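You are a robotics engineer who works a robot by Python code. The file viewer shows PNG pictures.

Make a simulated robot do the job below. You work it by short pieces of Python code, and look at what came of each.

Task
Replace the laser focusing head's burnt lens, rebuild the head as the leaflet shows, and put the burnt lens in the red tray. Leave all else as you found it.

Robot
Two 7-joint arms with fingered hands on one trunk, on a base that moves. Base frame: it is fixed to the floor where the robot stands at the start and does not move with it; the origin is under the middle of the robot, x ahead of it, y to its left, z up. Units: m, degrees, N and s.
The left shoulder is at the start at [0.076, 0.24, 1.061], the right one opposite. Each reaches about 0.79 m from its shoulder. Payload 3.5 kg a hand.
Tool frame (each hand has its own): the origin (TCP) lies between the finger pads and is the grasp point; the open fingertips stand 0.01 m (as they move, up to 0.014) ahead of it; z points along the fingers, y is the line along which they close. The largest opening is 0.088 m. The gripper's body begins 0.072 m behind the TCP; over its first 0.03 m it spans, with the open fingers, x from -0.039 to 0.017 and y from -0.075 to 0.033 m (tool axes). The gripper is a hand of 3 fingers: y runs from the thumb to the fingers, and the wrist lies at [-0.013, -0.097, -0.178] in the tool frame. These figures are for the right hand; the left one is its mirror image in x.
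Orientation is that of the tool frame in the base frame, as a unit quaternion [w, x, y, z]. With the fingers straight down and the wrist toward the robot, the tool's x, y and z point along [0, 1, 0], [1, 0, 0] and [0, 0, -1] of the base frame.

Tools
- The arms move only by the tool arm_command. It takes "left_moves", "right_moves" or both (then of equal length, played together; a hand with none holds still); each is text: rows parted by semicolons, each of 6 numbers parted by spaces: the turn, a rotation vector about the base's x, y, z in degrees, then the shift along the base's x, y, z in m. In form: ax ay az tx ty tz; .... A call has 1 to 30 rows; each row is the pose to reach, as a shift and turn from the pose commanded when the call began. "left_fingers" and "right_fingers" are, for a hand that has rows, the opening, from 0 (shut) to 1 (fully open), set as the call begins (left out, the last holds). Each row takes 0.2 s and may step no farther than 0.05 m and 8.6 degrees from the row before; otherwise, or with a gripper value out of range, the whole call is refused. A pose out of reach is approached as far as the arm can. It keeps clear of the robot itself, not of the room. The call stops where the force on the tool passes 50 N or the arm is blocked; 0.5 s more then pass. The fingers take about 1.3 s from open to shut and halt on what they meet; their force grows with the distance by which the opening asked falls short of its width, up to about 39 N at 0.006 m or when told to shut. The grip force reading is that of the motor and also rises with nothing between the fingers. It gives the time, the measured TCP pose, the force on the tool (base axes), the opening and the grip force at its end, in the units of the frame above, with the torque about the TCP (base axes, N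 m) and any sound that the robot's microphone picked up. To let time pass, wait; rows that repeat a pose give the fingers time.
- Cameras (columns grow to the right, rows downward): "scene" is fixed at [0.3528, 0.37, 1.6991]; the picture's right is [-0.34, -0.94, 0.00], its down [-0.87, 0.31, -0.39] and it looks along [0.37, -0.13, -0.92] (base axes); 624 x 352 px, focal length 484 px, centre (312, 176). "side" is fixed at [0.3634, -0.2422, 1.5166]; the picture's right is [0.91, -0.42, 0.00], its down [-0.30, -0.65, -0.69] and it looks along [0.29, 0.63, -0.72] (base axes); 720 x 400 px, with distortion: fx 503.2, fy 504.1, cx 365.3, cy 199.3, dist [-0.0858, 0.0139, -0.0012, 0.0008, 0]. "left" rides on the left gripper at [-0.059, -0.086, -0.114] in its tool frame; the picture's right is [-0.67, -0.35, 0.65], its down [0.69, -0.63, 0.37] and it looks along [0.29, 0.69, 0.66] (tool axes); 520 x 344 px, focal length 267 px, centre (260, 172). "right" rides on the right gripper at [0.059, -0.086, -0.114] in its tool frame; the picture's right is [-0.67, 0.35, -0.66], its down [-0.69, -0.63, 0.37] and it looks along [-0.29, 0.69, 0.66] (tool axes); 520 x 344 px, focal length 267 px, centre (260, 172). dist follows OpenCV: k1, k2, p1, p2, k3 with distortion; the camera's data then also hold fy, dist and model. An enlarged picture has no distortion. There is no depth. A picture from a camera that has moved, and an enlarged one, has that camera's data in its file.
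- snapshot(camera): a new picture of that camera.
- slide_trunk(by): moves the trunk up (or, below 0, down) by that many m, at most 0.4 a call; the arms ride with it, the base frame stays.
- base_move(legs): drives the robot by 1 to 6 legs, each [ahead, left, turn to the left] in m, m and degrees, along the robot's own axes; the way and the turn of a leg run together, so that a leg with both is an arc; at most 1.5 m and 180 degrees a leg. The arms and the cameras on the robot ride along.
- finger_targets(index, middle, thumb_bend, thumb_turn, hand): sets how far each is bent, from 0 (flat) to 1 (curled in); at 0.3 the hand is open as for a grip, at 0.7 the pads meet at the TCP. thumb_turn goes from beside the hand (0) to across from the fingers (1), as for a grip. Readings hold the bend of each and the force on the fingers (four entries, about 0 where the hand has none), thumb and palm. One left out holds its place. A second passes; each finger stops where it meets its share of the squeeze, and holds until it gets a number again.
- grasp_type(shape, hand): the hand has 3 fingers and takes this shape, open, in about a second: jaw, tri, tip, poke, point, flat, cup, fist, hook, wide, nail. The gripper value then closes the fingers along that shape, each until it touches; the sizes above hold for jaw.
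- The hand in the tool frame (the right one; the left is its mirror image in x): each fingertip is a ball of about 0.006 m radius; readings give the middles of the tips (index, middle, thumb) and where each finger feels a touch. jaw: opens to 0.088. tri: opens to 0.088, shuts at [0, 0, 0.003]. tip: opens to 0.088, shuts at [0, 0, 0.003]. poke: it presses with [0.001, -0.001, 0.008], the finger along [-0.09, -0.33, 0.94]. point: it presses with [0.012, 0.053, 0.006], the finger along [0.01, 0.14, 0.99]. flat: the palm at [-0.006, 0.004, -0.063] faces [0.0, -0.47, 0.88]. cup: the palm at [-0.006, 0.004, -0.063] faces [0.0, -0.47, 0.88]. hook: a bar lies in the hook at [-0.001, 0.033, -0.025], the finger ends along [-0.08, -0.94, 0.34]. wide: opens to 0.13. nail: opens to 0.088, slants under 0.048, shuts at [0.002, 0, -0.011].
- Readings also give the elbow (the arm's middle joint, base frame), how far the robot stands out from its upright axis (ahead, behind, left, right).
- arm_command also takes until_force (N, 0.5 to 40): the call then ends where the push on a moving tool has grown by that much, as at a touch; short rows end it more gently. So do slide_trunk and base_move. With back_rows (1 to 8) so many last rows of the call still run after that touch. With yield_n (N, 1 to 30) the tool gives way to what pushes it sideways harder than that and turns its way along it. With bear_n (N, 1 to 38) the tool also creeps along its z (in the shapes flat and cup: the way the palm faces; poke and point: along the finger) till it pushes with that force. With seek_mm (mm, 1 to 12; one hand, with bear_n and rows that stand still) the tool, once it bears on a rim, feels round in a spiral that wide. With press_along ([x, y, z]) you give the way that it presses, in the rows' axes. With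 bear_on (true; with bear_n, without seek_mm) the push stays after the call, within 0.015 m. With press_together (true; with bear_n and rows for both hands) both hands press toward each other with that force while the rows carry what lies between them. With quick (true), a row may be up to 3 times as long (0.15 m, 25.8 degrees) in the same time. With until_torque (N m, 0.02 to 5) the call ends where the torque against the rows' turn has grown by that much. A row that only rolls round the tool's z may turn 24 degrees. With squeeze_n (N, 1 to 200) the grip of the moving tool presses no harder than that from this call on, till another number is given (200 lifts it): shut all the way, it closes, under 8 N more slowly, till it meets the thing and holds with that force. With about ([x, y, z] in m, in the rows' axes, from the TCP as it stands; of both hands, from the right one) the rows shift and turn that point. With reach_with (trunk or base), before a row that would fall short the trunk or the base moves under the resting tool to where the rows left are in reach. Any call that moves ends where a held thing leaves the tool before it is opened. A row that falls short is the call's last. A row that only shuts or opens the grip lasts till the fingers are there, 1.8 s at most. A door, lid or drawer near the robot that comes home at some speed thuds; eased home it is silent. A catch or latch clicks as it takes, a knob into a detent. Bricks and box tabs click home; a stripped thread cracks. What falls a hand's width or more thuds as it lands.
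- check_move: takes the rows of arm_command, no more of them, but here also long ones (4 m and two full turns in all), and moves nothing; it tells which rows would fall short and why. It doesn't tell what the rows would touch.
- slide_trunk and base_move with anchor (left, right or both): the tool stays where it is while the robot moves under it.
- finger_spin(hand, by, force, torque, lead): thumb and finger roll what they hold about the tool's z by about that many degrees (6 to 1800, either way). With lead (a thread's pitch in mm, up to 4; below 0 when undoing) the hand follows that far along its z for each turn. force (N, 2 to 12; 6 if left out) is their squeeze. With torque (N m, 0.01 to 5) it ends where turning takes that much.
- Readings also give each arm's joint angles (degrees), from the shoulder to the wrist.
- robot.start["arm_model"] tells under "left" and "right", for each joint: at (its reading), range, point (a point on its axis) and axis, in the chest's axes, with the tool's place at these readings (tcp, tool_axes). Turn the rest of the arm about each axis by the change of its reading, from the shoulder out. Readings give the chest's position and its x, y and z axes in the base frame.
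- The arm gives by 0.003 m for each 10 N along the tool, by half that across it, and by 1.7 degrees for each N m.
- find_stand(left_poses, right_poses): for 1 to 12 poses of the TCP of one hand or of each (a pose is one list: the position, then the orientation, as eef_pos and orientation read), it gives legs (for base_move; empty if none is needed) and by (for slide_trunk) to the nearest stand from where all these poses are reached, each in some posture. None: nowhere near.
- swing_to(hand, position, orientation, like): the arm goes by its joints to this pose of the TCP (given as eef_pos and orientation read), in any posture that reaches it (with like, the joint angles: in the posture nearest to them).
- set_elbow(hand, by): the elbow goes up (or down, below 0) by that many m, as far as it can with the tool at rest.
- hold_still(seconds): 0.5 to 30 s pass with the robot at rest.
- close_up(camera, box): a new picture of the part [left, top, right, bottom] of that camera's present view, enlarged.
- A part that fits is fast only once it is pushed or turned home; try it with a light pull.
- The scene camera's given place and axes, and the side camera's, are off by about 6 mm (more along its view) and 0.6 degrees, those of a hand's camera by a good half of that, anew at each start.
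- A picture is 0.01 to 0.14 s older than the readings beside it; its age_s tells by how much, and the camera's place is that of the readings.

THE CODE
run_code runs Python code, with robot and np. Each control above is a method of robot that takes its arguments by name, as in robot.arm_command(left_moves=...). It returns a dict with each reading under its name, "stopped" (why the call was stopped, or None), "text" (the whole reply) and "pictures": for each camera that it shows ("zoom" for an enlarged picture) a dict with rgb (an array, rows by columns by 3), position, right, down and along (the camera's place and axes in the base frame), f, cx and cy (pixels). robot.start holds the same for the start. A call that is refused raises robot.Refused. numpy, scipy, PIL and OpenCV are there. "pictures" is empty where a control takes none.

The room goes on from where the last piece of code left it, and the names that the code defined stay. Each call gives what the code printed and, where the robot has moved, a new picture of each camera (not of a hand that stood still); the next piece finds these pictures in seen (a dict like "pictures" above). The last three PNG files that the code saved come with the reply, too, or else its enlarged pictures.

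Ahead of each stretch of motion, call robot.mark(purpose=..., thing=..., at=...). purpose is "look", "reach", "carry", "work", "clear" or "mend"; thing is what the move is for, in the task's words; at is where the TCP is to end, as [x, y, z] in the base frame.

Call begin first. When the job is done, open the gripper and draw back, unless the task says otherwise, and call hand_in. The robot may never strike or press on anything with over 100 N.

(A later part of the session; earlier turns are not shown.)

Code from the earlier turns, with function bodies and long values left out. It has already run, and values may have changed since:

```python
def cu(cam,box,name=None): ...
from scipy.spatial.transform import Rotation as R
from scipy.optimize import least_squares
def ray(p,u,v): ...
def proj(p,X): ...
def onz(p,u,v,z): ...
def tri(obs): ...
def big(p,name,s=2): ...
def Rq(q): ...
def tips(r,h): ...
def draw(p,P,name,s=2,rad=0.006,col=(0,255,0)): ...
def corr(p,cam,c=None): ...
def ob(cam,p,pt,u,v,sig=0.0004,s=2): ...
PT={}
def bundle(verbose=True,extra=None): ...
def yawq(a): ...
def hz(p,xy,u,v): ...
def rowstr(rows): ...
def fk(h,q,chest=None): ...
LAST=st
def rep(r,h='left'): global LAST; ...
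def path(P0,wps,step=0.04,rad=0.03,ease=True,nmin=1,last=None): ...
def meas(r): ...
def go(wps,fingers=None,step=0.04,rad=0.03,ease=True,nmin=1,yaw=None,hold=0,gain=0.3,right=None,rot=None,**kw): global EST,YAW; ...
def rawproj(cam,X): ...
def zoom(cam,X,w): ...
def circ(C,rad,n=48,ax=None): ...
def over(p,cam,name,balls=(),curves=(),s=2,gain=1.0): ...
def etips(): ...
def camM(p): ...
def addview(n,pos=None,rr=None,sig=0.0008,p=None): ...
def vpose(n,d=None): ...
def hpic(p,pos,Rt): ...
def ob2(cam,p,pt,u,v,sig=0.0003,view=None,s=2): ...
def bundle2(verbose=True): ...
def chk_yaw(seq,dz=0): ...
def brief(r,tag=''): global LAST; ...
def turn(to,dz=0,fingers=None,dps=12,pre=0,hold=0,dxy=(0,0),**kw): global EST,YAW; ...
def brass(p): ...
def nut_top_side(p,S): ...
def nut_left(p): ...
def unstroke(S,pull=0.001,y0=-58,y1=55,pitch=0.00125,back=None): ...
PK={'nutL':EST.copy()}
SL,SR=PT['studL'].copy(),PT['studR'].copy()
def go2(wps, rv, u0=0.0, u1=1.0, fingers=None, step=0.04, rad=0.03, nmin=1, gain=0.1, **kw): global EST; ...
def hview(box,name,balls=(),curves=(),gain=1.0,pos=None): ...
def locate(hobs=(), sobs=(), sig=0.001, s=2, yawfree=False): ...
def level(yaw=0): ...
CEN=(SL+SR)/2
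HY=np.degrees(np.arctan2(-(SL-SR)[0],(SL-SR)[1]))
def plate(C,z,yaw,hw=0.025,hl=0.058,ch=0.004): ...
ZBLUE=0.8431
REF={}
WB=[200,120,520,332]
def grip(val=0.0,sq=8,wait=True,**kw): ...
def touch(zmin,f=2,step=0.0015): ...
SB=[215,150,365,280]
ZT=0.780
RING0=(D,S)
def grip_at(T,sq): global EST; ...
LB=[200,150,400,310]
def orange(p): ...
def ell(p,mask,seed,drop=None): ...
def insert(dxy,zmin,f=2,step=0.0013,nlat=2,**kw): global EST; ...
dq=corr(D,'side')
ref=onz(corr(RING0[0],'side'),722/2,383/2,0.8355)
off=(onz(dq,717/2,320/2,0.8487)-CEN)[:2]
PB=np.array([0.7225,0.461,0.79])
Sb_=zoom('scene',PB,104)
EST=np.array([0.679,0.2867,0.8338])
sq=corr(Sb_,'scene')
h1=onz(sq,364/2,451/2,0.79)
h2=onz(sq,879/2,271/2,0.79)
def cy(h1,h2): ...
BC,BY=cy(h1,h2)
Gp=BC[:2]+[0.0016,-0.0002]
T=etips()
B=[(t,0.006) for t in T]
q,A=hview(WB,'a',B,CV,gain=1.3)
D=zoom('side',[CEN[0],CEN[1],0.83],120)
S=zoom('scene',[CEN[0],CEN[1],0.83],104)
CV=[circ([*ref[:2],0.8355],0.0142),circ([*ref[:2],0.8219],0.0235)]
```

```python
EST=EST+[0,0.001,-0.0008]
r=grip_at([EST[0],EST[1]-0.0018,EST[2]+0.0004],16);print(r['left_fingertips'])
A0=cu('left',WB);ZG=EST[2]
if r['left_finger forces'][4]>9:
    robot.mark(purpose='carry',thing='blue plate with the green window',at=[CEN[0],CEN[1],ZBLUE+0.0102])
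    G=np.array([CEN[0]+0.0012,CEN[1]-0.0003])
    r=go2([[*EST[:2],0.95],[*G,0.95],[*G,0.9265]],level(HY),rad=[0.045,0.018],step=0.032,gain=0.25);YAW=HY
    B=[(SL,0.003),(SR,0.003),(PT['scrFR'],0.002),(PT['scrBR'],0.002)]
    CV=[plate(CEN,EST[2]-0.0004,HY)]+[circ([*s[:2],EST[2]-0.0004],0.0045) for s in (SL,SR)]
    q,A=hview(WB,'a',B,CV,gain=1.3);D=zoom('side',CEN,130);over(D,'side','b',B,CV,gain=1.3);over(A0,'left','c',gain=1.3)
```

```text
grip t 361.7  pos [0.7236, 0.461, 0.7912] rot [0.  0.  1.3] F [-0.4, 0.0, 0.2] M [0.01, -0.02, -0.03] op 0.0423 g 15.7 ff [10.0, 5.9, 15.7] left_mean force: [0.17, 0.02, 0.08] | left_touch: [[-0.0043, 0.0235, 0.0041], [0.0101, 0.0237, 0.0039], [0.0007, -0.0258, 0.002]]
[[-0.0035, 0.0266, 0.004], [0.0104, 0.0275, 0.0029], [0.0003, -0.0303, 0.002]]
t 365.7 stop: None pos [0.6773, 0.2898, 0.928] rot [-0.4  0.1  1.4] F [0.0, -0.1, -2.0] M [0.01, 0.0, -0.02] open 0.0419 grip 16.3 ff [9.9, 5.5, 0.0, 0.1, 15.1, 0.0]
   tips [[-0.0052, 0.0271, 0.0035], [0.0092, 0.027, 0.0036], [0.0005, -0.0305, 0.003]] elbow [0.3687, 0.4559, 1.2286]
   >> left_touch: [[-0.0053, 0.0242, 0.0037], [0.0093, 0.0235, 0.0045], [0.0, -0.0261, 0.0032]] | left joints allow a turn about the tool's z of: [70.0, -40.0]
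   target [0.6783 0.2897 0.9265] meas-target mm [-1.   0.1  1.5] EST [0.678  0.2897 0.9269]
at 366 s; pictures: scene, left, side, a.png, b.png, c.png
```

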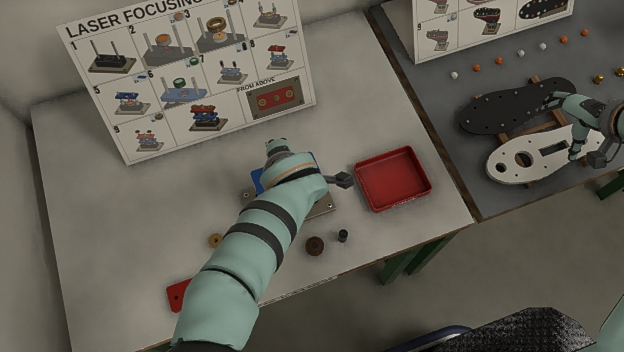

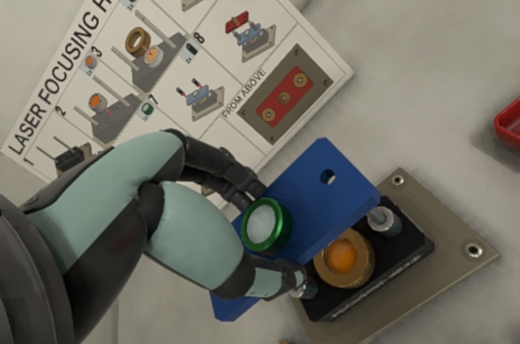

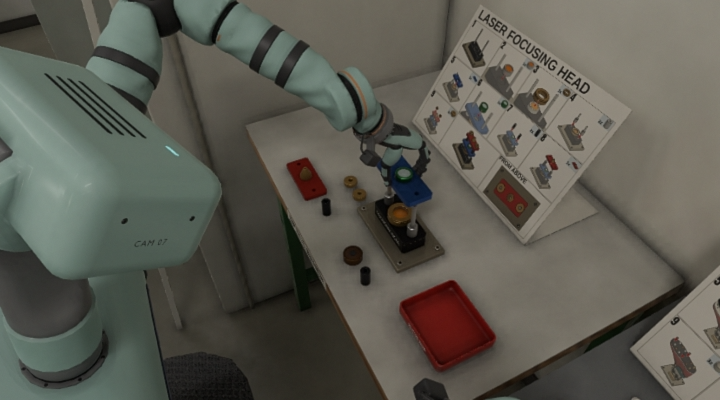

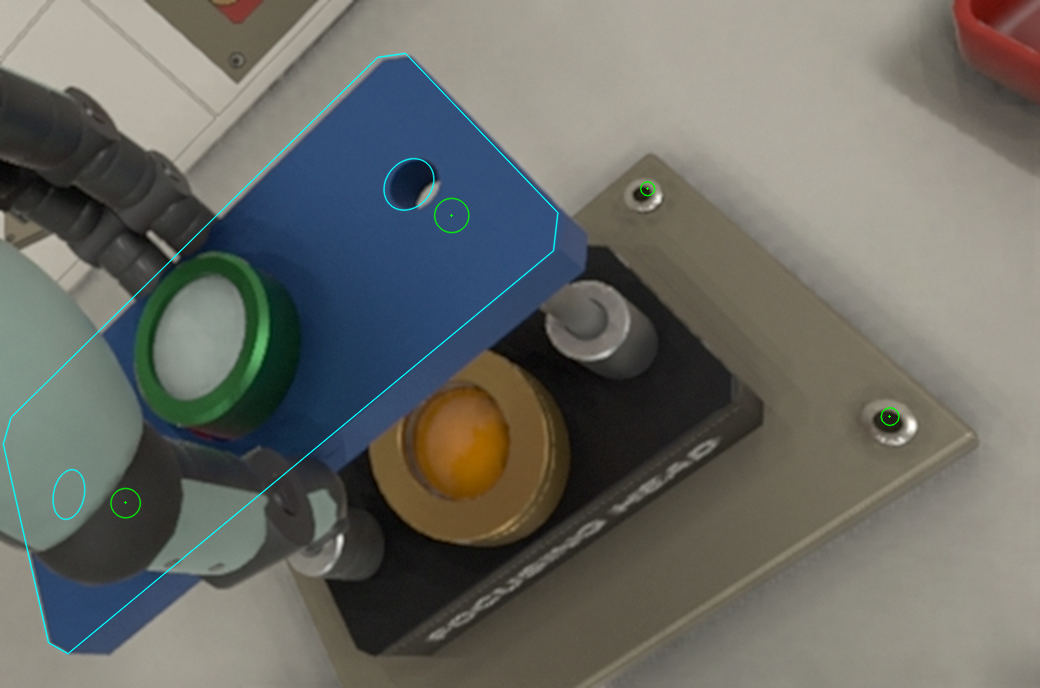

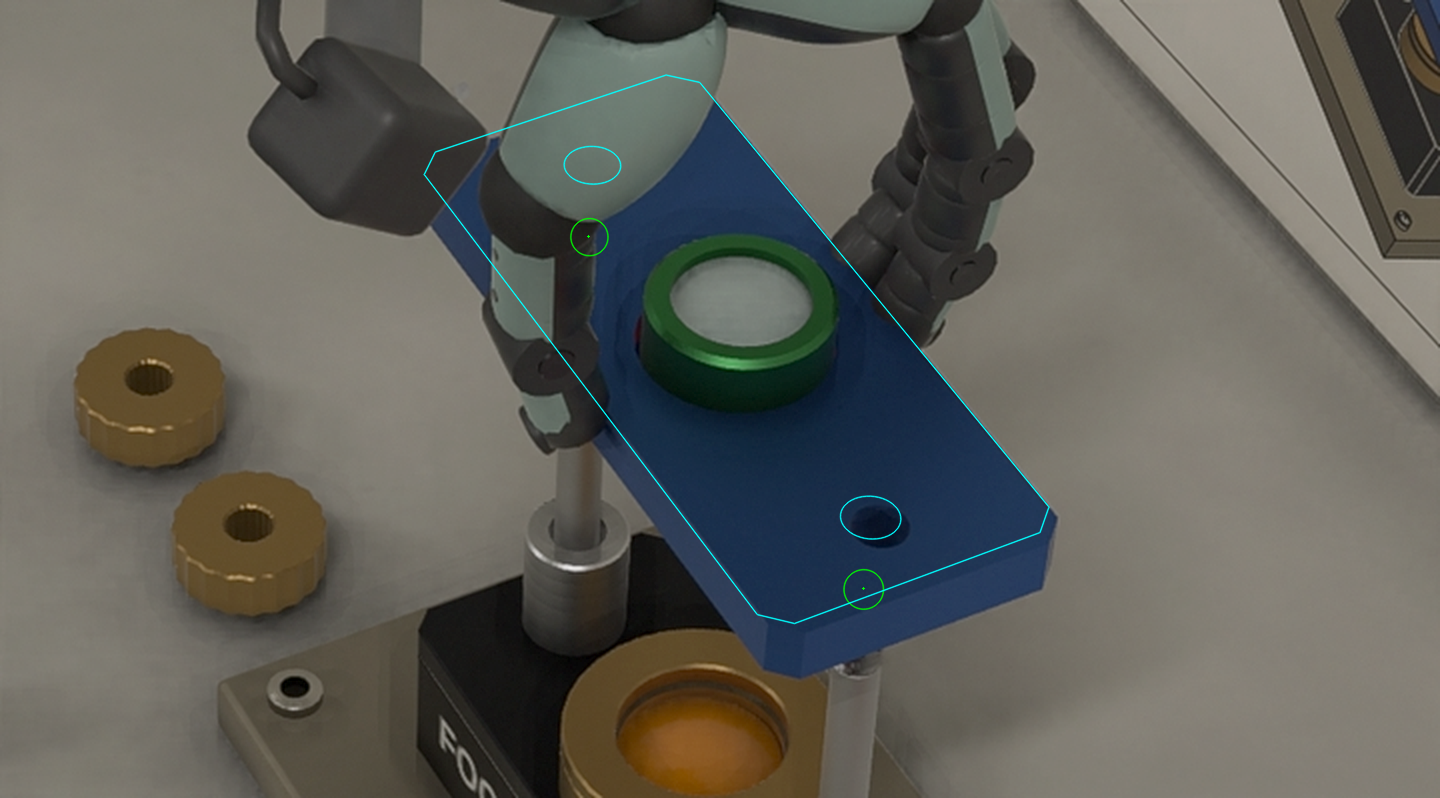

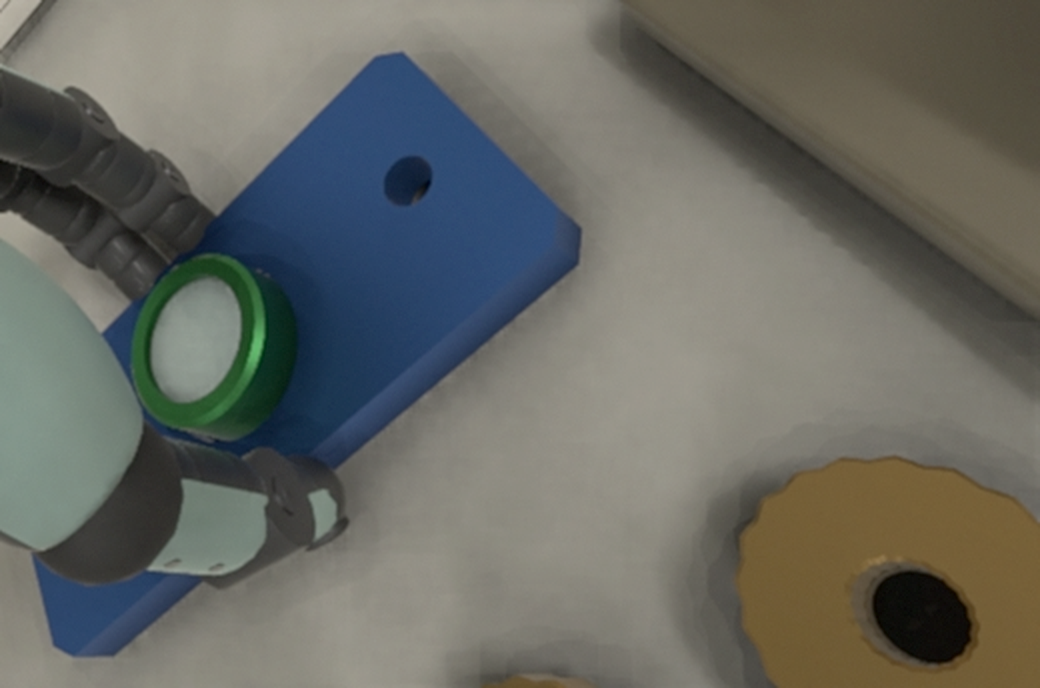

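```python
from scipy.spatial import ConvexHull
from scipy import ndimage as ndi
def colmask(p,col):
    a=ndi.gaussian_filter(p['rgb'].astype(float),(0.6,0.6,0))+2
    if col=='blue': return (a[...,2]-a[...,0])/(a[...,2]+a[...,0])
    return (a[...,0]-a[...,1])/(a[...,0]+a[...,1])
def pverts(x):
    Rp=R.from_rotvec(x[3:6]);V=plate([0,0],0,0)[:8];V=np.r_[V,V+[0,0,-0.01]]
    return x[:3]+Rp.apply(V),Rp
def edge_samples(p,q,x,col,rng=9):
    V,_=pverts(x);U=proj(q,V);H=ConvexHull(U).vertices;img=p['rgb'].astype(float);m=colmask(p,col);out=[]
    ch=(img[...,2]-img[...,0]) if col=='blue' else (img[...,0]-img[...,1])
    for i,j in zip(H,np.roll(H,-1)):
        a,b=U[i],U[j];L=np.linalg.norm(b-a)
        if L<6: continue
        t=(b-a)/L;n=np.array([t[1],-t[0]])
        if n@(a-U.mean(0))<0: n=-n
        for s in np.arange(2.5,L-2,3.0):
            c=a+t*s;k=np.arange(-rng,rng+0.01,0.25);pts=c+k[:,None]*n-0.5
            if pts.min()<1 or pts[:,0].max()>m.shape[1]-2 or pts[:,1].max()>m.shape[0]-2: continue
            v=ndi.map_coordinates(m,pts.T[::-1],order=1);w=ndi.map_coordinates(ndi.gaussian_filter(ch,0.5),pts.T[::-1],order=1) if False else ndi.map_coordinates(ch,pts.T[::-1],order=1)
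            thr=0.2 if col=='blue' else 0.3
            if v[:6].mean()<thr or v[-6:].mean()>0.15: continue
            e=np.argmax(v<thr*0.8);lo,hi=max(0,e-12),min(len(k)-1,e+10)
            win,wout=w[lo:lo+3].mean(),w[hi-2:hi+1].mean()
            if win-wout<8: continue
            pos=k[lo]+0.25*np.clip((w[lo:hi+1]-wout)/(win-wout),0,1).sum()-0.125
            lum=ndi.map_coordinates(img.mean(2),pts[hi:hi+1].T[::-1],order=1)[0]
            out.append((i,j,c+pos*n,lum))
    return out
def darkc(p,uv,rad):
    g=p['rgb'].astype(float).mean(2);yy,xx=np.mgrid[:g.shape[0],:g.shape[1]];c=np.array(uv,float)
    for _ in range(3):
        w=((xx+0.5-c[0])**2+(yy+0.5-c[1])**2<rad**2);t=g[w].min()+0.3*(np.percentile(g[w],70)-g[w].min());ww=w*np.clip((t-g)/4,0,1)
        c=np.array([(ww*xx).sum(),(ww*yy).sum()])/ww.sum()+0.5
    return c
def fitplate(A,D,pos,Rt,col,top,draw=None,sigpos=0.0008):
    dq=corr(D,'side');x=np.r_[CEN[0],CEN[1],top,0,0,np.radians(HY),np.zeros(6)]
    hq=lambda x:corr(hpic(A,pos+x[6:9],R.from_rotvec(x[9:])*Rt),'left')
    sc=[(PT[n],darkc(A,proj(hq(x),PT[n]),rad)) for n,rad in (('scrFR',13),('scrBR',9))]
    for rng in (9,5):
        E=[edge_samples(A,hq(x),x,col,rng),edge_samples(D,dq,x,col,rng)]
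        def f(x):
            V,_=pverts(x);r=[]
            for q,es in ((hq(x),E[0]),(dq,E[1])):
                U=proj(q,V);s=((x[:3]-q['position'])@q['along'])/q['f']
                for i,j,c,l in es:
                    t=U[j]-U[i];t=t/np.linalg.norm(t);r.append(((c-U[i])@[t[1],-t[0]])*s/0.0003)
            q=hq(x)
            for X,c in sc: r+=list((proj(q,X)-c)*((X-q['position'])@q['along'])/q['f']/0.0005)
            return np.r_[r,x[6:9]/sigpos,x[9:]/0.0015,(x[2]-(top+x[8]))/0.0007,x[3:5]/0.03]
        x=least_squares(f,x,x_scale=0.001,loss='soft_l1').x
    Rp=R.from_rotvec(x[3:6]);hs=[x[:3]+Rp.apply([0,s*0.044,-0.01]) for s in (1,-1)]
    print('n',len(E[0]),len(E[1]),'top centre',x[:3],'tilt,yaw-HY',np.degrees(x[3:6])-[0,0,HY],'hand shift',x[6:9]*1000)
    print('   holes(bottom) - studs mm: L',(hs[0]-SL)*1000,'R',(hs[1]-SR)*1000)
    if draw:
        V,_=pverts(x);CV=[V[list(range(8))+[0]],V[list(range(8,16))+[8]]]
        over(hpic(A,pos+x[6:9],R.from_rotvec(x[9:])*Rt),'left',draw[0],[(X,0.002) for X,_ in sc],CV,gain=1.3);over(D,'side',draw[1],curves=CV,gain=1.3)
    return x,hs
Rref=Rq(yawq(1.1))
for k,top in (('blue0',0.8531),('blue1',0.9305)):
    print(k);fitplate(REF[k][1],REF[k][2],REF[k][0],R.from_rotvec([0,np.radians(0.2),0])*Rref,'blue',top)
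print('now');x,hs=fitplate(A,D,EST,Rq(LAST['left_orientation']),'blue',EST[2]-0.0008,draw='ab')
```

```text
blue0
n 188 121 top centre [0.6776 0.2904 0.853 ] tilt,yaw-HY [-0.3637 -0.0414 -0.3755] hand shift [-0.0646 -0.9162 -0.3359]
   holes(bottom) - studs mm: L [  0.7963   0.2333 -68.2567] R [  0.2178   0.3024 -67.7094]
blue1
n 201 202 top centre [0.6759 0.2919 0.9293] tilt,yaw-HY [ 2.2744  0.5742 -0.1455] hand shift [-1.2575  0.7975 -1.362 ]
   holes(bottom) - studs mm: L [-1.1615  2.1565 10.083 ] R [-1.4044  2.2986  6.5715]
now
n 199 209 top centre [0.6779 0.2889 0.9255] tilt,yaw-HY [0.5488 0.8387 0.1594] hand shift [ 0.6479 -0.8993  0.2177]
   holes(bottom) - studs mm: L [ 0.5508 -1.1034  5.0108] R [ 0.7877 -1.0171  4.1417]
at 366 s; pictures: a.png, b.png
```

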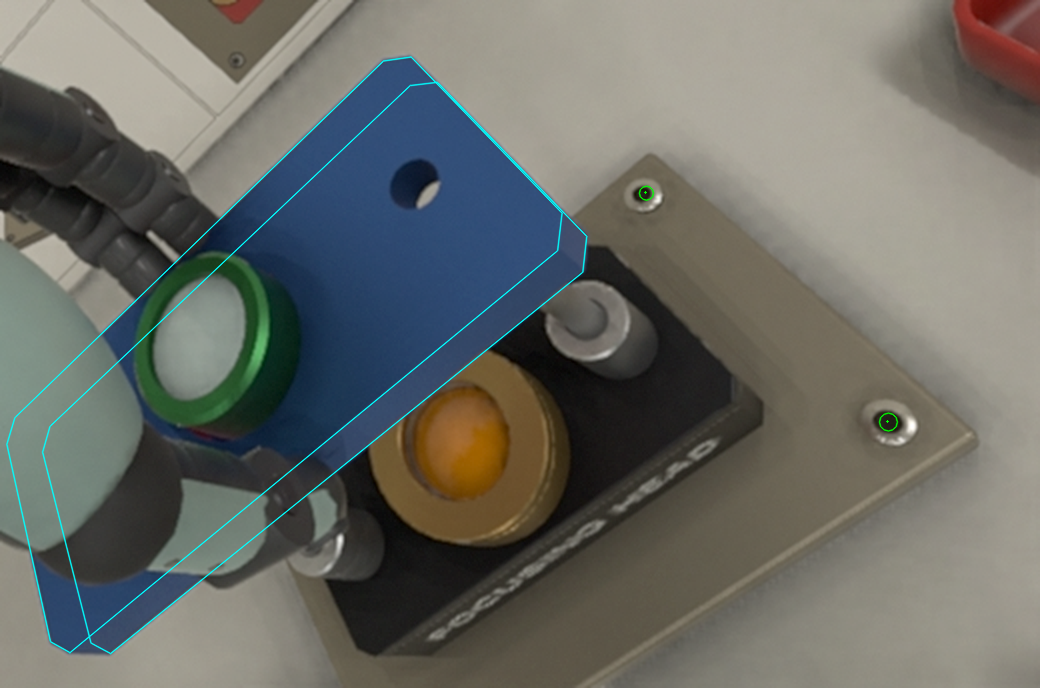

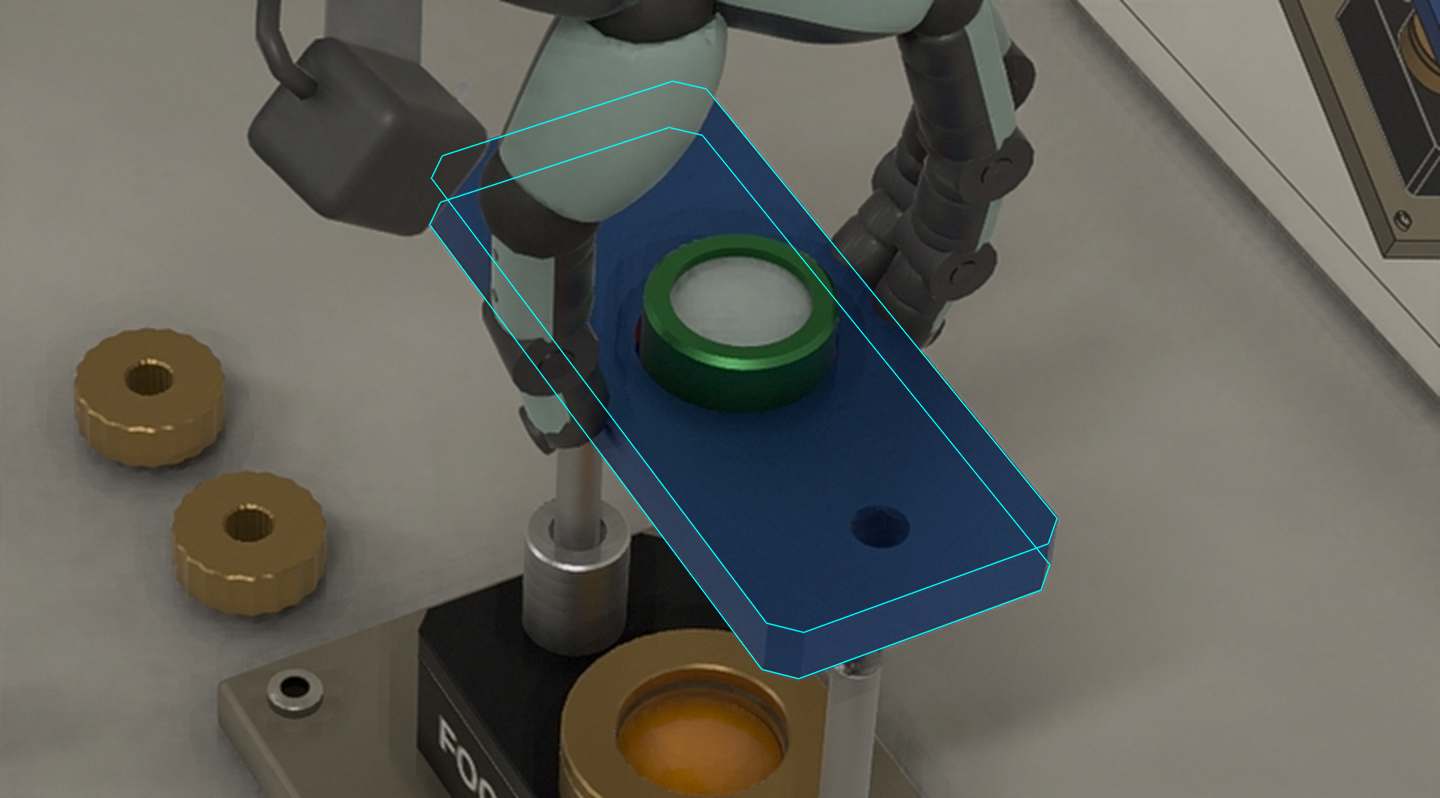

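```python
robot.mark(purpose='carry',thing='blue plate with the green window',at=[CEN[0],CEN[1],ZBLUE+0.0102])
r=insert((-0.0005,0.0011),0.906,f=4,step=0.0016)
A=cu('left',WB);D=zoom('side',CEN,130)
x,hs=fitplate(A,D,EST,Rq(LAST['left_orientation']),'blue',EST[2]-0.0008,draw='ab')
```

```text
t 368.9 stop: None pos [0.679, 0.2896, 0.9058] rot [-0.4  0.1  1.4] F [0.5, -0.8, -2.4] M [0.01, -0.01, -0.03] open 0.0417 grip 15.8 ff [10.1, 5.3, 0.0, 0.1, 15.4, 0.1]
   tips [[-0.0052, 0.0271, 0.0035], [0.0096, 0.0262, 0.0039], [0.0005, -0.0305, 0.003]] elbow [0.3756, 0.4556, 1.2238]
   >> left_touch: [[-0.0053, 0.0238, 0.0041], [0.0098, 0.0238, 0.0036], [-0.0002, -0.0261, 0.0025]] | left joints allow a turn about the tool's z of: [20.0, -30.0]
   EST [0.6775 0.2908 0.906 ]
n 200 205 top centre [0.6771 0.2903 0.9041] tilt,yaw-HY [0.7279 1.0287 0.1979] hand shift [ 0.2246 -0.5516 -0.289 ]
   holes(bottom) - studs mm: L [ -0.3179   0.3479 -16.3308] R [ -0.0258   0.4386 -17.4789]
at 369 s; pictures: scene, left, side, a.png, b.png
```

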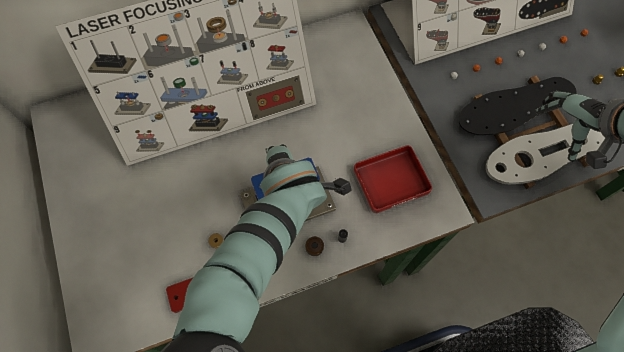

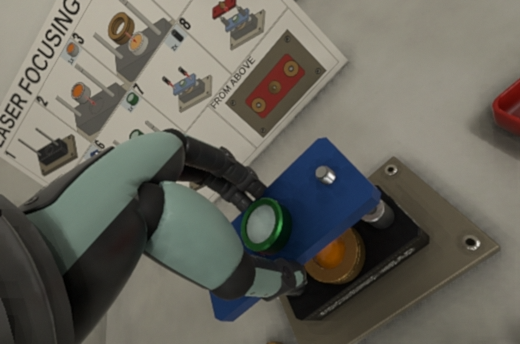

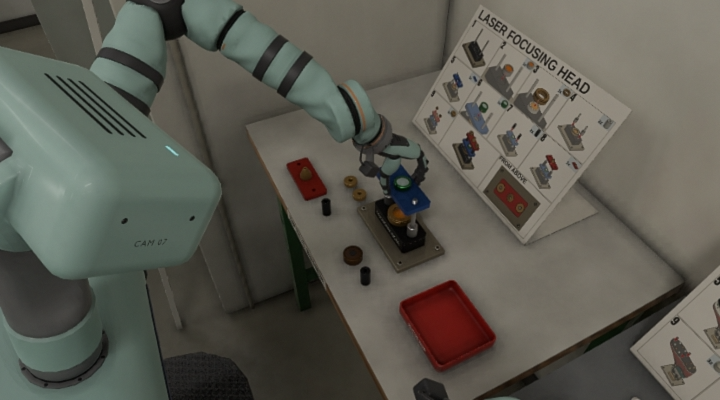

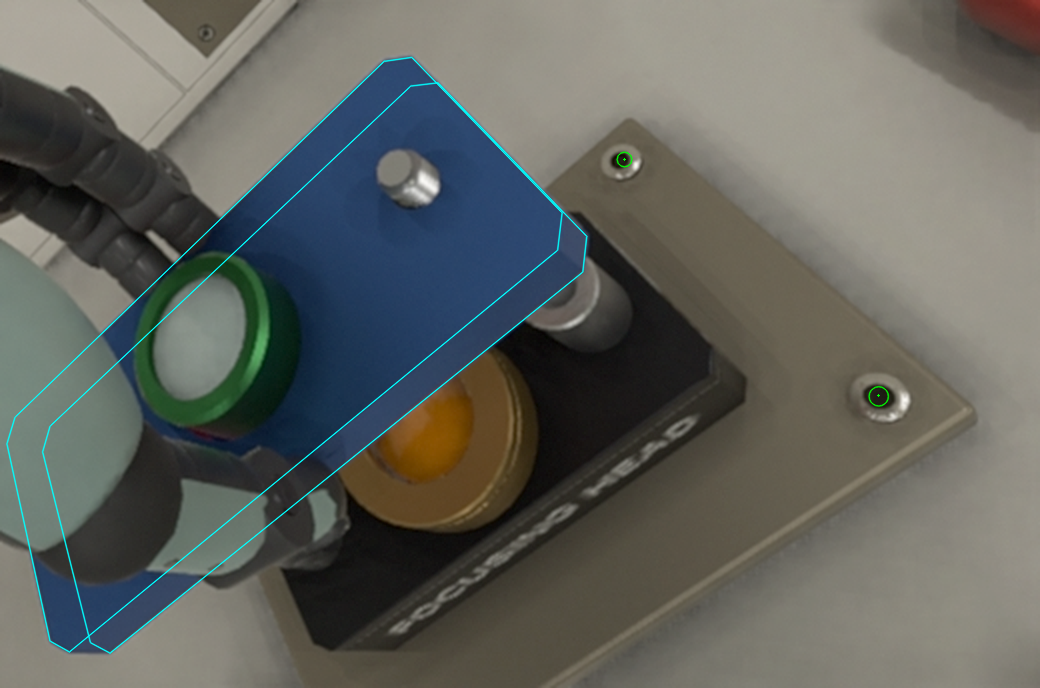

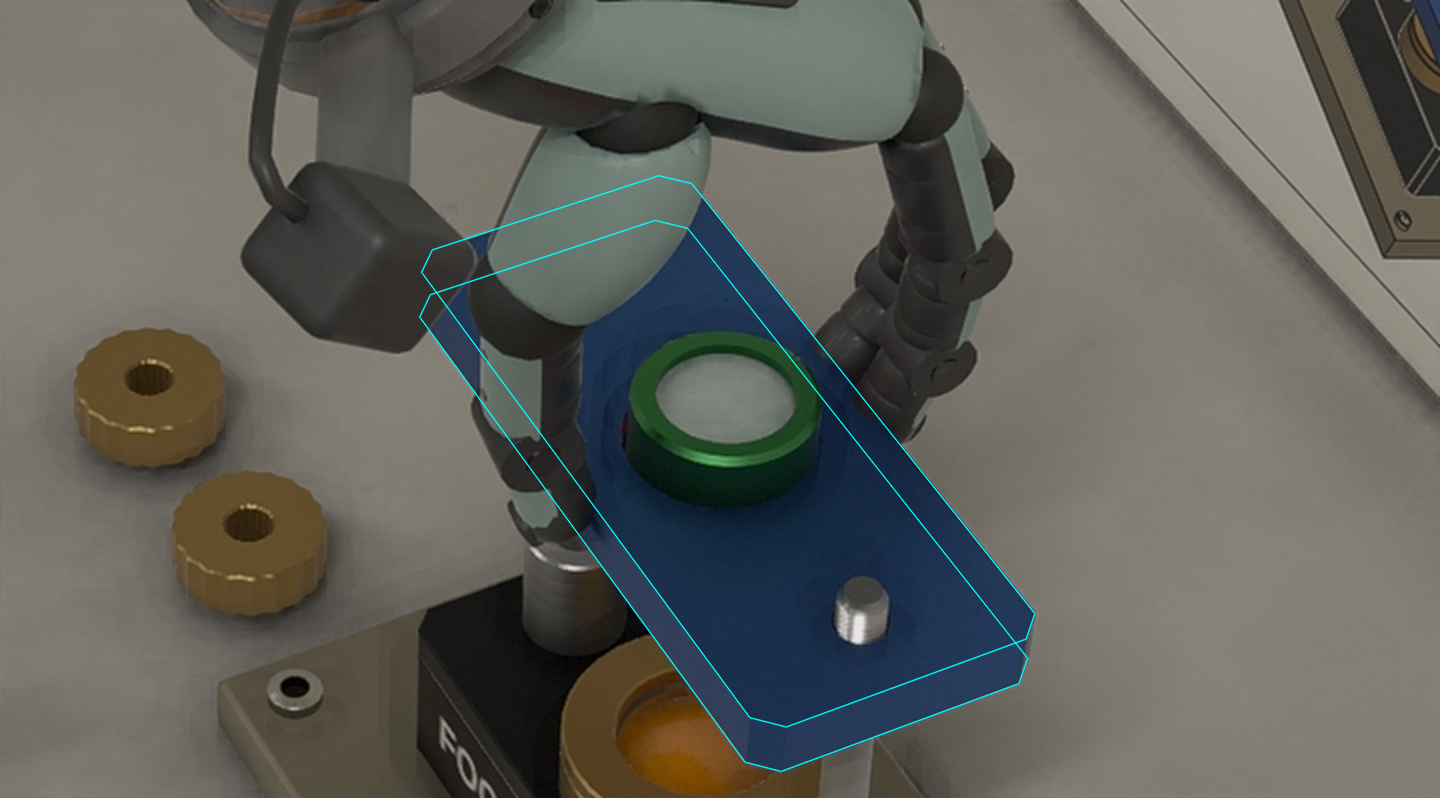

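```python
def slide(zslow,zmin,f=4,fast=0.005,slow=0.0013,dxy=(0,0)):
    global EST
    z=list(np.linspace(EST[2],zslow,max(2,int(np.ceil((EST[2]-zslow)/fast))+1))[1:]);n=len(z);z+=list(np.arange(zslow-slow,zmin-1e-9,-slow))
    rows=[[0,0,0,dxy[0]*min(1,(i+1)/n),dxy[1]*min(1,(i+1)/n),zz-EST[2]] for i,zz in enumerate(z)]
    r=rep(robot.arm_command(left_moves=rowstr(rows),until_force=f));m=meas(r)
    EST=np.array([EST[0]+dxy[0],EST[1]+dxy[1],m[2] if r['stopped'] else z[-1]]);print('   EST',EST);return r
r=slide(0.859,0.848,f=4,dxy=(0,-0.0002))
A=cu('left',WB);D=zoom('side',CEN-[0,0,0.02],130)
x,hs=fitplate(A,D,EST,Rq(LAST['left_orientation']),'blue',EST[2]-0.0012,draw='ab')
if abs(x[2]-0.8533)<0.0016:
    robot.mark(purpose='clear',thing='blue plate with the green window',at=[*EST[:2],0.94])
    r=grip(0.70,16)
    A=cu('left',WB);D=zoom('side',CEN-[0,0,0.02],130)
    x,hs=fitplate(A,D,EST,Rq(LAST['left_orientation']),'blue',0.8531,draw='ab')
```

```text
t 372.7 stop: stopped in row 16 (left hand): the force on the tool changed by as much as was asked; the commanded pose now lies on the row's line, as far along as the tool got pos [0.6776, 0.2895, 0.854] rot [-0.4  0.1  1.4] F [0.3, 0.6, -1.0] M [0.01, 0.03, 0.01] open 0.0421 grip 16.0 ff [10.4, 6.1, 0.0, 0.0, 16.4, 0.0]
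   tips [[-0.005, 0.0268, 0.0035], [0.0091, 0.0282, 0.0023], [0.0004, -0.0304, 0.0026]] elbow [0.3966, 0.445, 1.2053]
   >> left_touch: [[-0.0052, 0.0234, 0.0032], [0.0093, 0.024, 0.0034], [0.0001, -0.0262, 0.0027]] | left joints allow a turn about the tool's z of: [20.0, -20.0] | stopped in row 16 (left hand): the force on the tool changed by as much as was asked; the commanded pose now lies on the row's line, as far along as the tool got
   EST [0.6775 0.2906 0.854 ]
n 184 122 top centre [0.6767 0.2896 0.8531] tilt,yaw-HY [-0.3568  0.2238  0.066 ] hand shift [ 0.2151 -1.0096  0.0311]
   holes(bottom) - studs mm: L [ -0.4599  -0.5662 -68.0889] R [ -0.359   -0.4853 -67.5563]
grip t 373.8  pos [0.6777, 0.2892, 0.8542] rot [-0.4  0.1  1.4] F [-0.5, 0.1, -0.5] M [0.01, 0.0, 0.0] op 0.0618 g 0.0 ff [0.0, 0.1, 0.0] left_mean force: [0.28, 0.37, -0.04]
n 188 122 top centre [0.6766 0.2896 0.8531] tilt,yaw-HY [-0.4055  0.2611 -0.1092] hand shift [ 0.2179 -1.3692  0.1493]
   holes(bottom) - studs mm: L [ -0.3979  -0.5498 -68.1895] R [ -0.5658  -0.4738 -67.582 ]
at 374 s; pictures: scene, left, side, a.png, b.png
```

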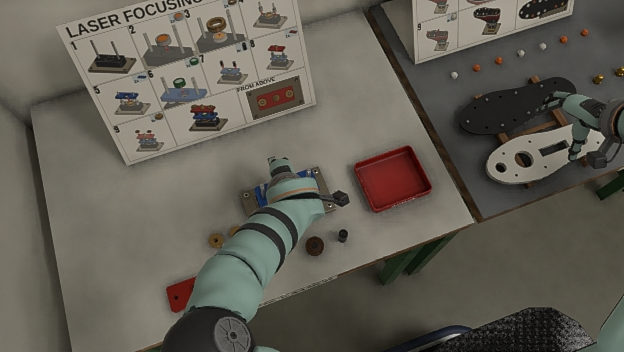

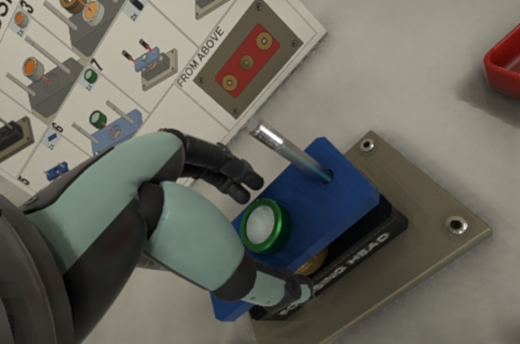

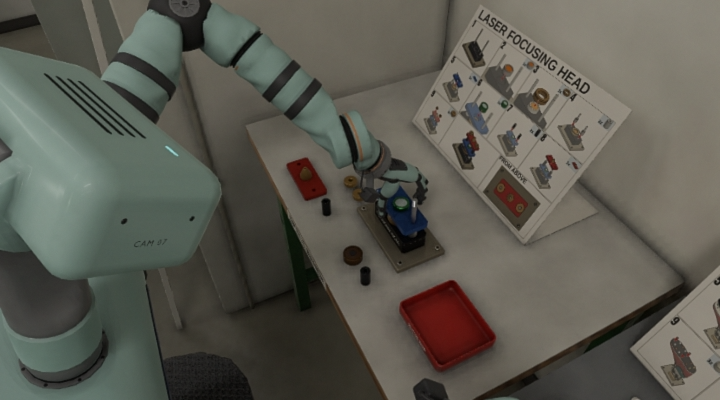

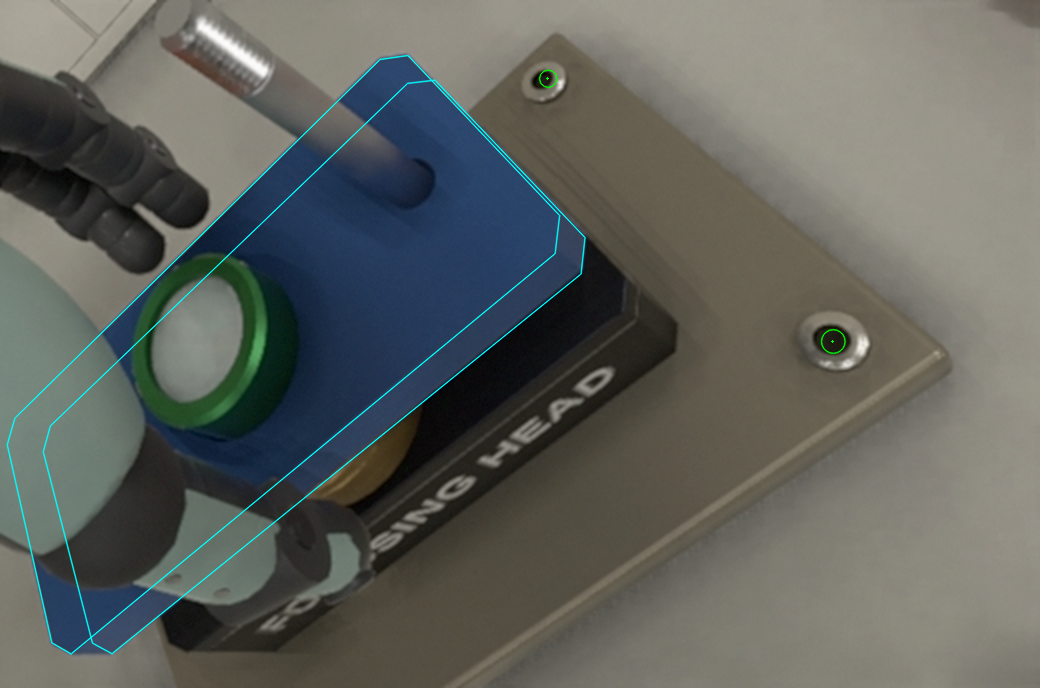

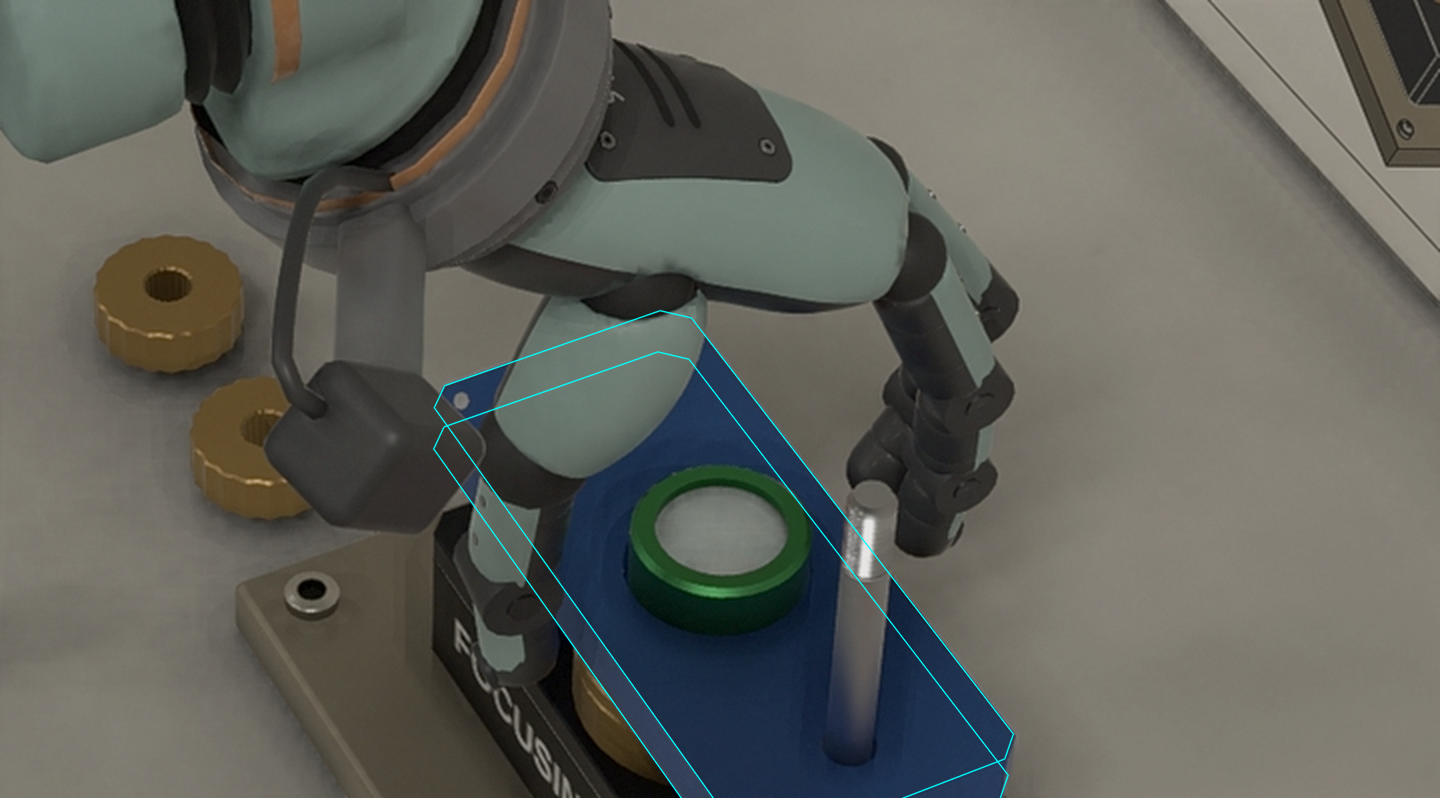

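```python
EST=np.array([0.6776,0.2898,0.8541])
PR=onz(corr(REF['spRpark'][2],'side'),712/2,361/2,0.8142);PL=onz(corr(REF['spLpark'][2],'side'),708/2,354/2,0.8142);print(PR,PK['spR'],PL,PK['spL'])
def tool_xy(yaw,tx,ty): return Rq(yawq(yaw)).apply([tx,ty,0])[:2]
Gp=PR[:2]-tool_xy(-18.6,0.0015,-0.0016)
robot.mark(purpose='reach',thing='right black spacer',at=[*Gp,0.8065])
r=go2([[*EST[:2],0.888],[0.598,0.285,0.888],[*Gp,0.875],[*Gp,0.842]],level(-18.6),u0=0.5,u1=0.95,rad=[0.016,0.02,0.015],step=0.035,gain=0.2);YAW=-18.6
r=go([[*Gp,0.8068]],step=0.012,gain=0.2,fingers=0.32)
T=etips();B=[(t,0.006) for t in T];CV=[circ([*PR[:2],z],0.009) for z in (ZT,0.8142)]
q,A=hview(SB,'a',B,CV,gain=1.5);D=zoom('side',EST,120);over(D,'side','b',B,CV,gain=1.5)
```

```text
[0.5699 0.213  0.8142] [0.5716 0.21   0.8063] [0.5699 0.3938 0.8142] [0.5721 0.39   0.8062]
t 376.1 stop: None pos [0.569, 0.2107, 0.8439] rot [ -0.1   0.1 -18.4] F [-0.5, -0.2, -0.5] M [0.02, 0.0, 0.01] open 0.0618 grip 0.1 ff [0.1, 0.0, 0.0, 0.0, 0.1, 0.1]
   tips [[-0.005, 0.0368, 0.0032], [0.0095, 0.0366, 0.0042], [-0.0002, -0.0386, 0.0033]] elbow [0.3875, 0.4592, 1.2039]
   >> left joints allow a turn about the tool's z of: [30.0, -20.0]
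   target [0.571 0.211 0.842] meas-target mm [-2.  -0.3  1.9] EST [0.5706 0.211  0.8424]
t 377.5 stop: None pos [0.5716, 0.2107, 0.8065] rot [ -0.1   0.1 -18.4] F [0.2, 0.1, 0.2] M [0.01, -0.01, -0.02] open 0.0273 grip 0.0 ff [0.0, 0.0, 0.0, 0.0, 0.0, 0.1]
   tips [[-0.005, 0.0205, 0.003], [0.0091, 0.0199, 0.0031], [0.0, -0.0207, 0.003]] elbow [0.4039, 0.4527, 1.1776]
   >> left joints allow a turn about the tool's z of: [30.0, -10.0]
   target [0.571  0.211  0.8068] meas-target mm [ 0.6 -0.3 -0.3] EST [0.5711 0.211  0.8067]
at 378 s; pictures: scene, left, side, a.png, b.png
```

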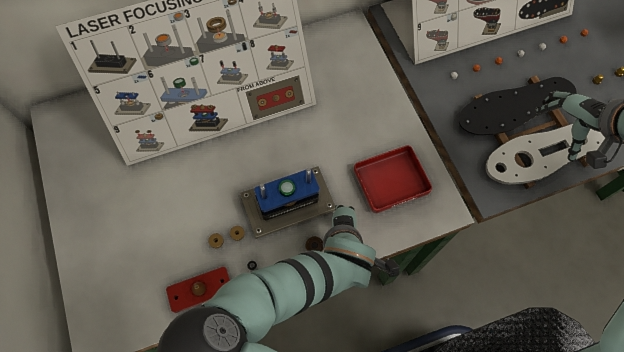

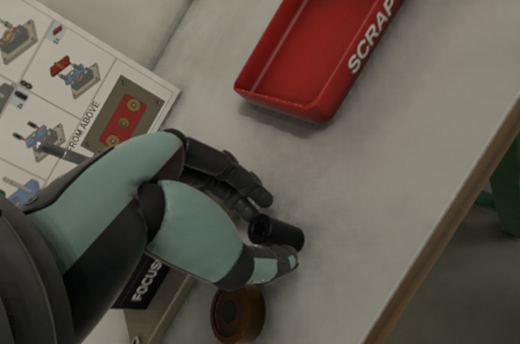

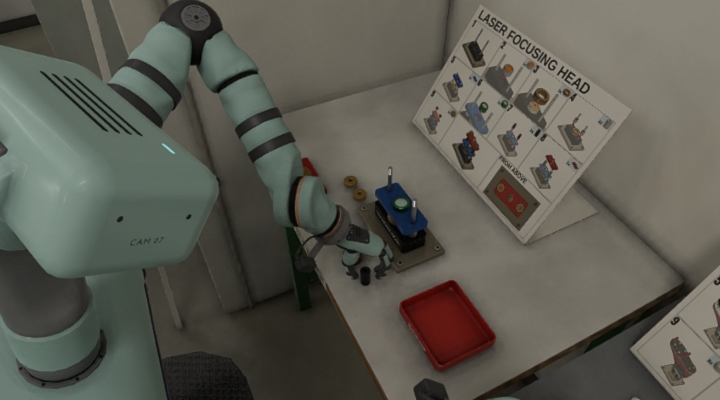

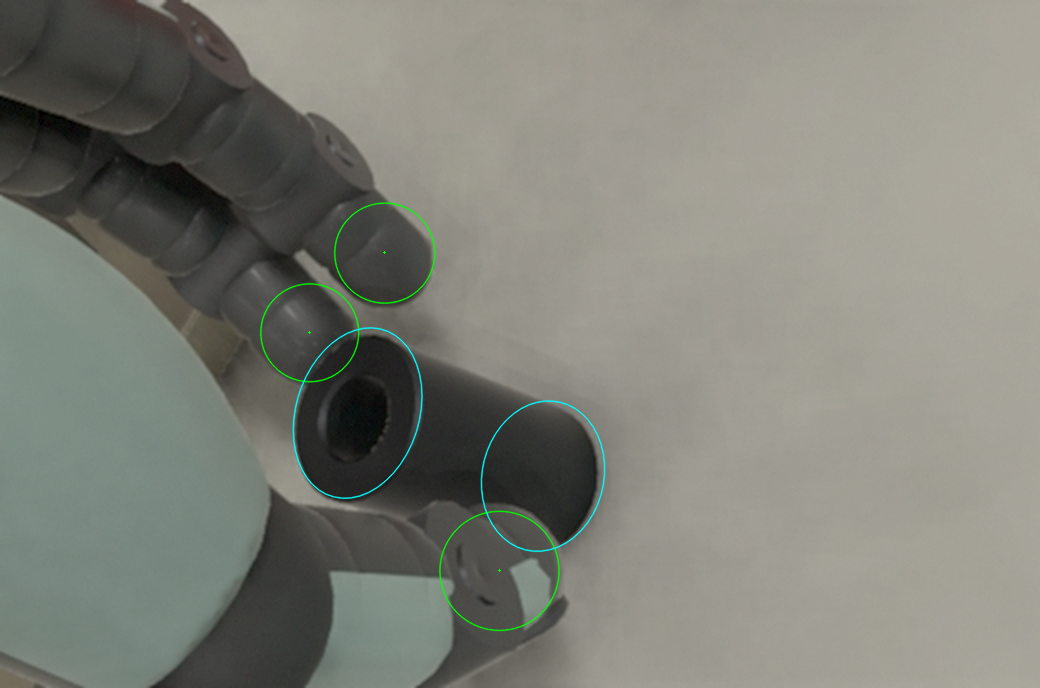

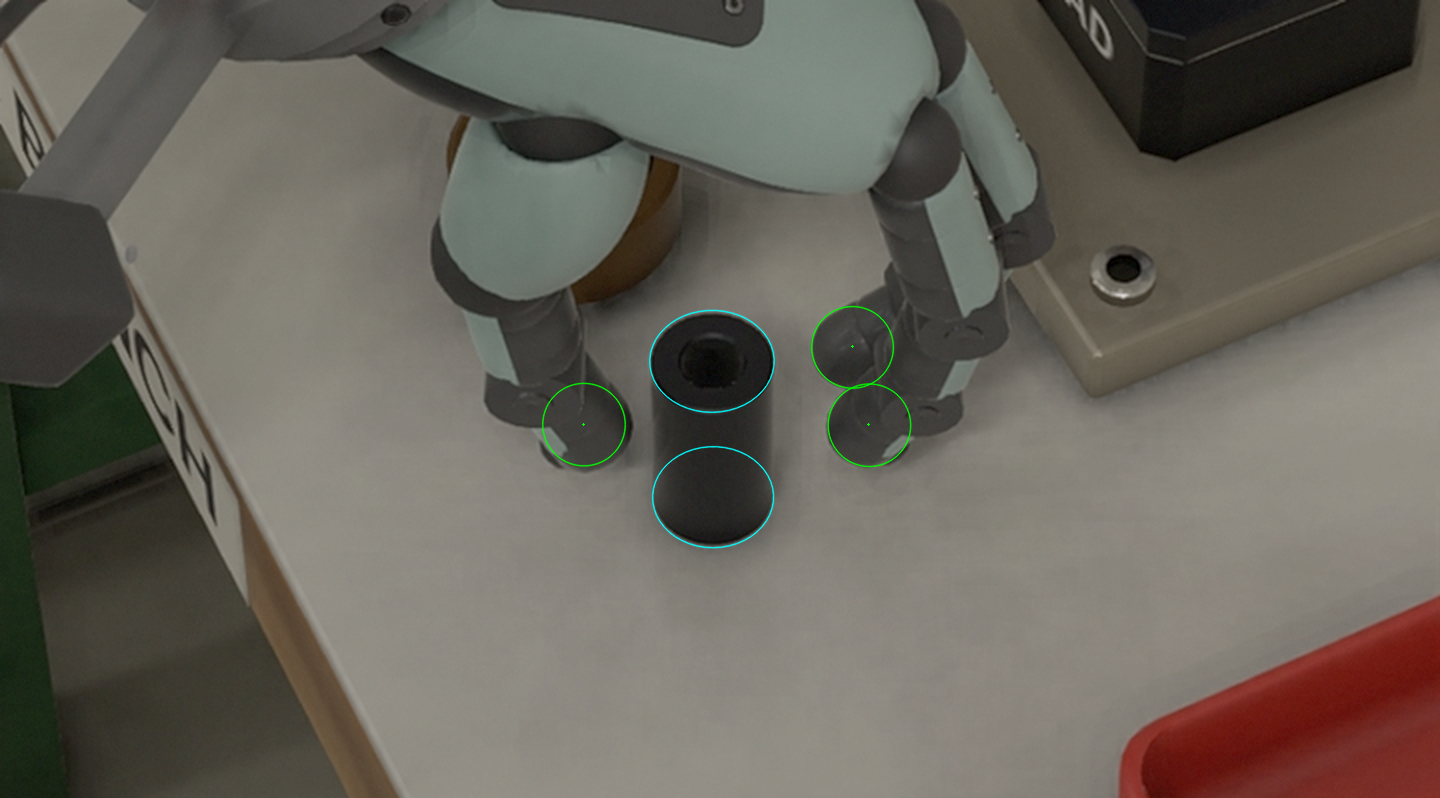

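```python
r=grip(0,9);print(r['left_fingertips'])
D0_=zoom('side',EST,120);A0=cu('left',SB)
if r['left_finger forces'][4]>4:
    robot.mark(purpose='carry',thing='right black spacer',at=[SR[0],SR[1],0.88])
    G=SR[:2]-tool_xy(-18.6,0.0015,-0.0018)
    r=go2([[*EST[:2],0.958],[*G,0.958],[*G,0.9415]],level(-18.6),rad=[0.06,0.014],step=0.036,gain=0.25)
    zb=EST[2]-0.0268
    CV=[circ([*SR[:2],z],0.0088) for z in (zb,zb+0.034)]
    q,A=hview(SB,'a',[(SR,0.003)],CV,gain=1.6);D=zoom('side',SR+[0,0,0.015],120);over(D,'side','b',[(SR,0.003)],CV,gain=1.6);over(A0,'left','c',gain=1.6)
```

```text
grip t 379.0  pos [0.5715, 0.2109, 0.8065] rot [ -0.1   0.1 -18.4] F [0.2, 0.7, 1.4] M [-0.03, -0.03, 0.03] op 0.011 g 6.0 ff [4.1, 2.9, 5.9] left_mean force: [-0.11, 0.07, 0.14] | left_touch: [[-0.0031, 0.0097, 0.0032], [0.0063, 0.0091, 0.0032], [0.0002, -0.0063, 0.0034]]
[[-0.0049, 0.0123, 0.0035], [0.0097, 0.0128, 0.0032], [-0.0012, -0.0115, 0.0023]]
t 381.6 stop: None pos [0.6787, 0.2432, 0.9409] rot [  0.2  -0.2 -18.7] F [0.9, 0.2, -0.4] M [0.02, -0.01, -0.02] open 0.0089 grip 9.6 ff [5.1, 4.3, 0.0, 0.1, 8.2, 0.0]
   tips [[-0.0068, 0.0113, 0.0028], [0.0091, 0.0103, 0.0035], [0.0002, -0.0099, 0.002]] elbow [0.3763, 0.4491, 1.2299]
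   >> left_touch: [[-0.0025, 0.0088, 0.0024], [0.0069, 0.009, 0.0038], [0.0009, -0.0058, 0.0024]] | left joints allow a turn about the tool's z of: [60.0, -40.0]
   target [0.6792 0.244  0.9415] meas-target mm [-0.5 -0.8 -0.6] EST [0.6791 0.2438 0.9414]
at 382 s; pictures: scene, left, side, a.png, b.png, c.png
```

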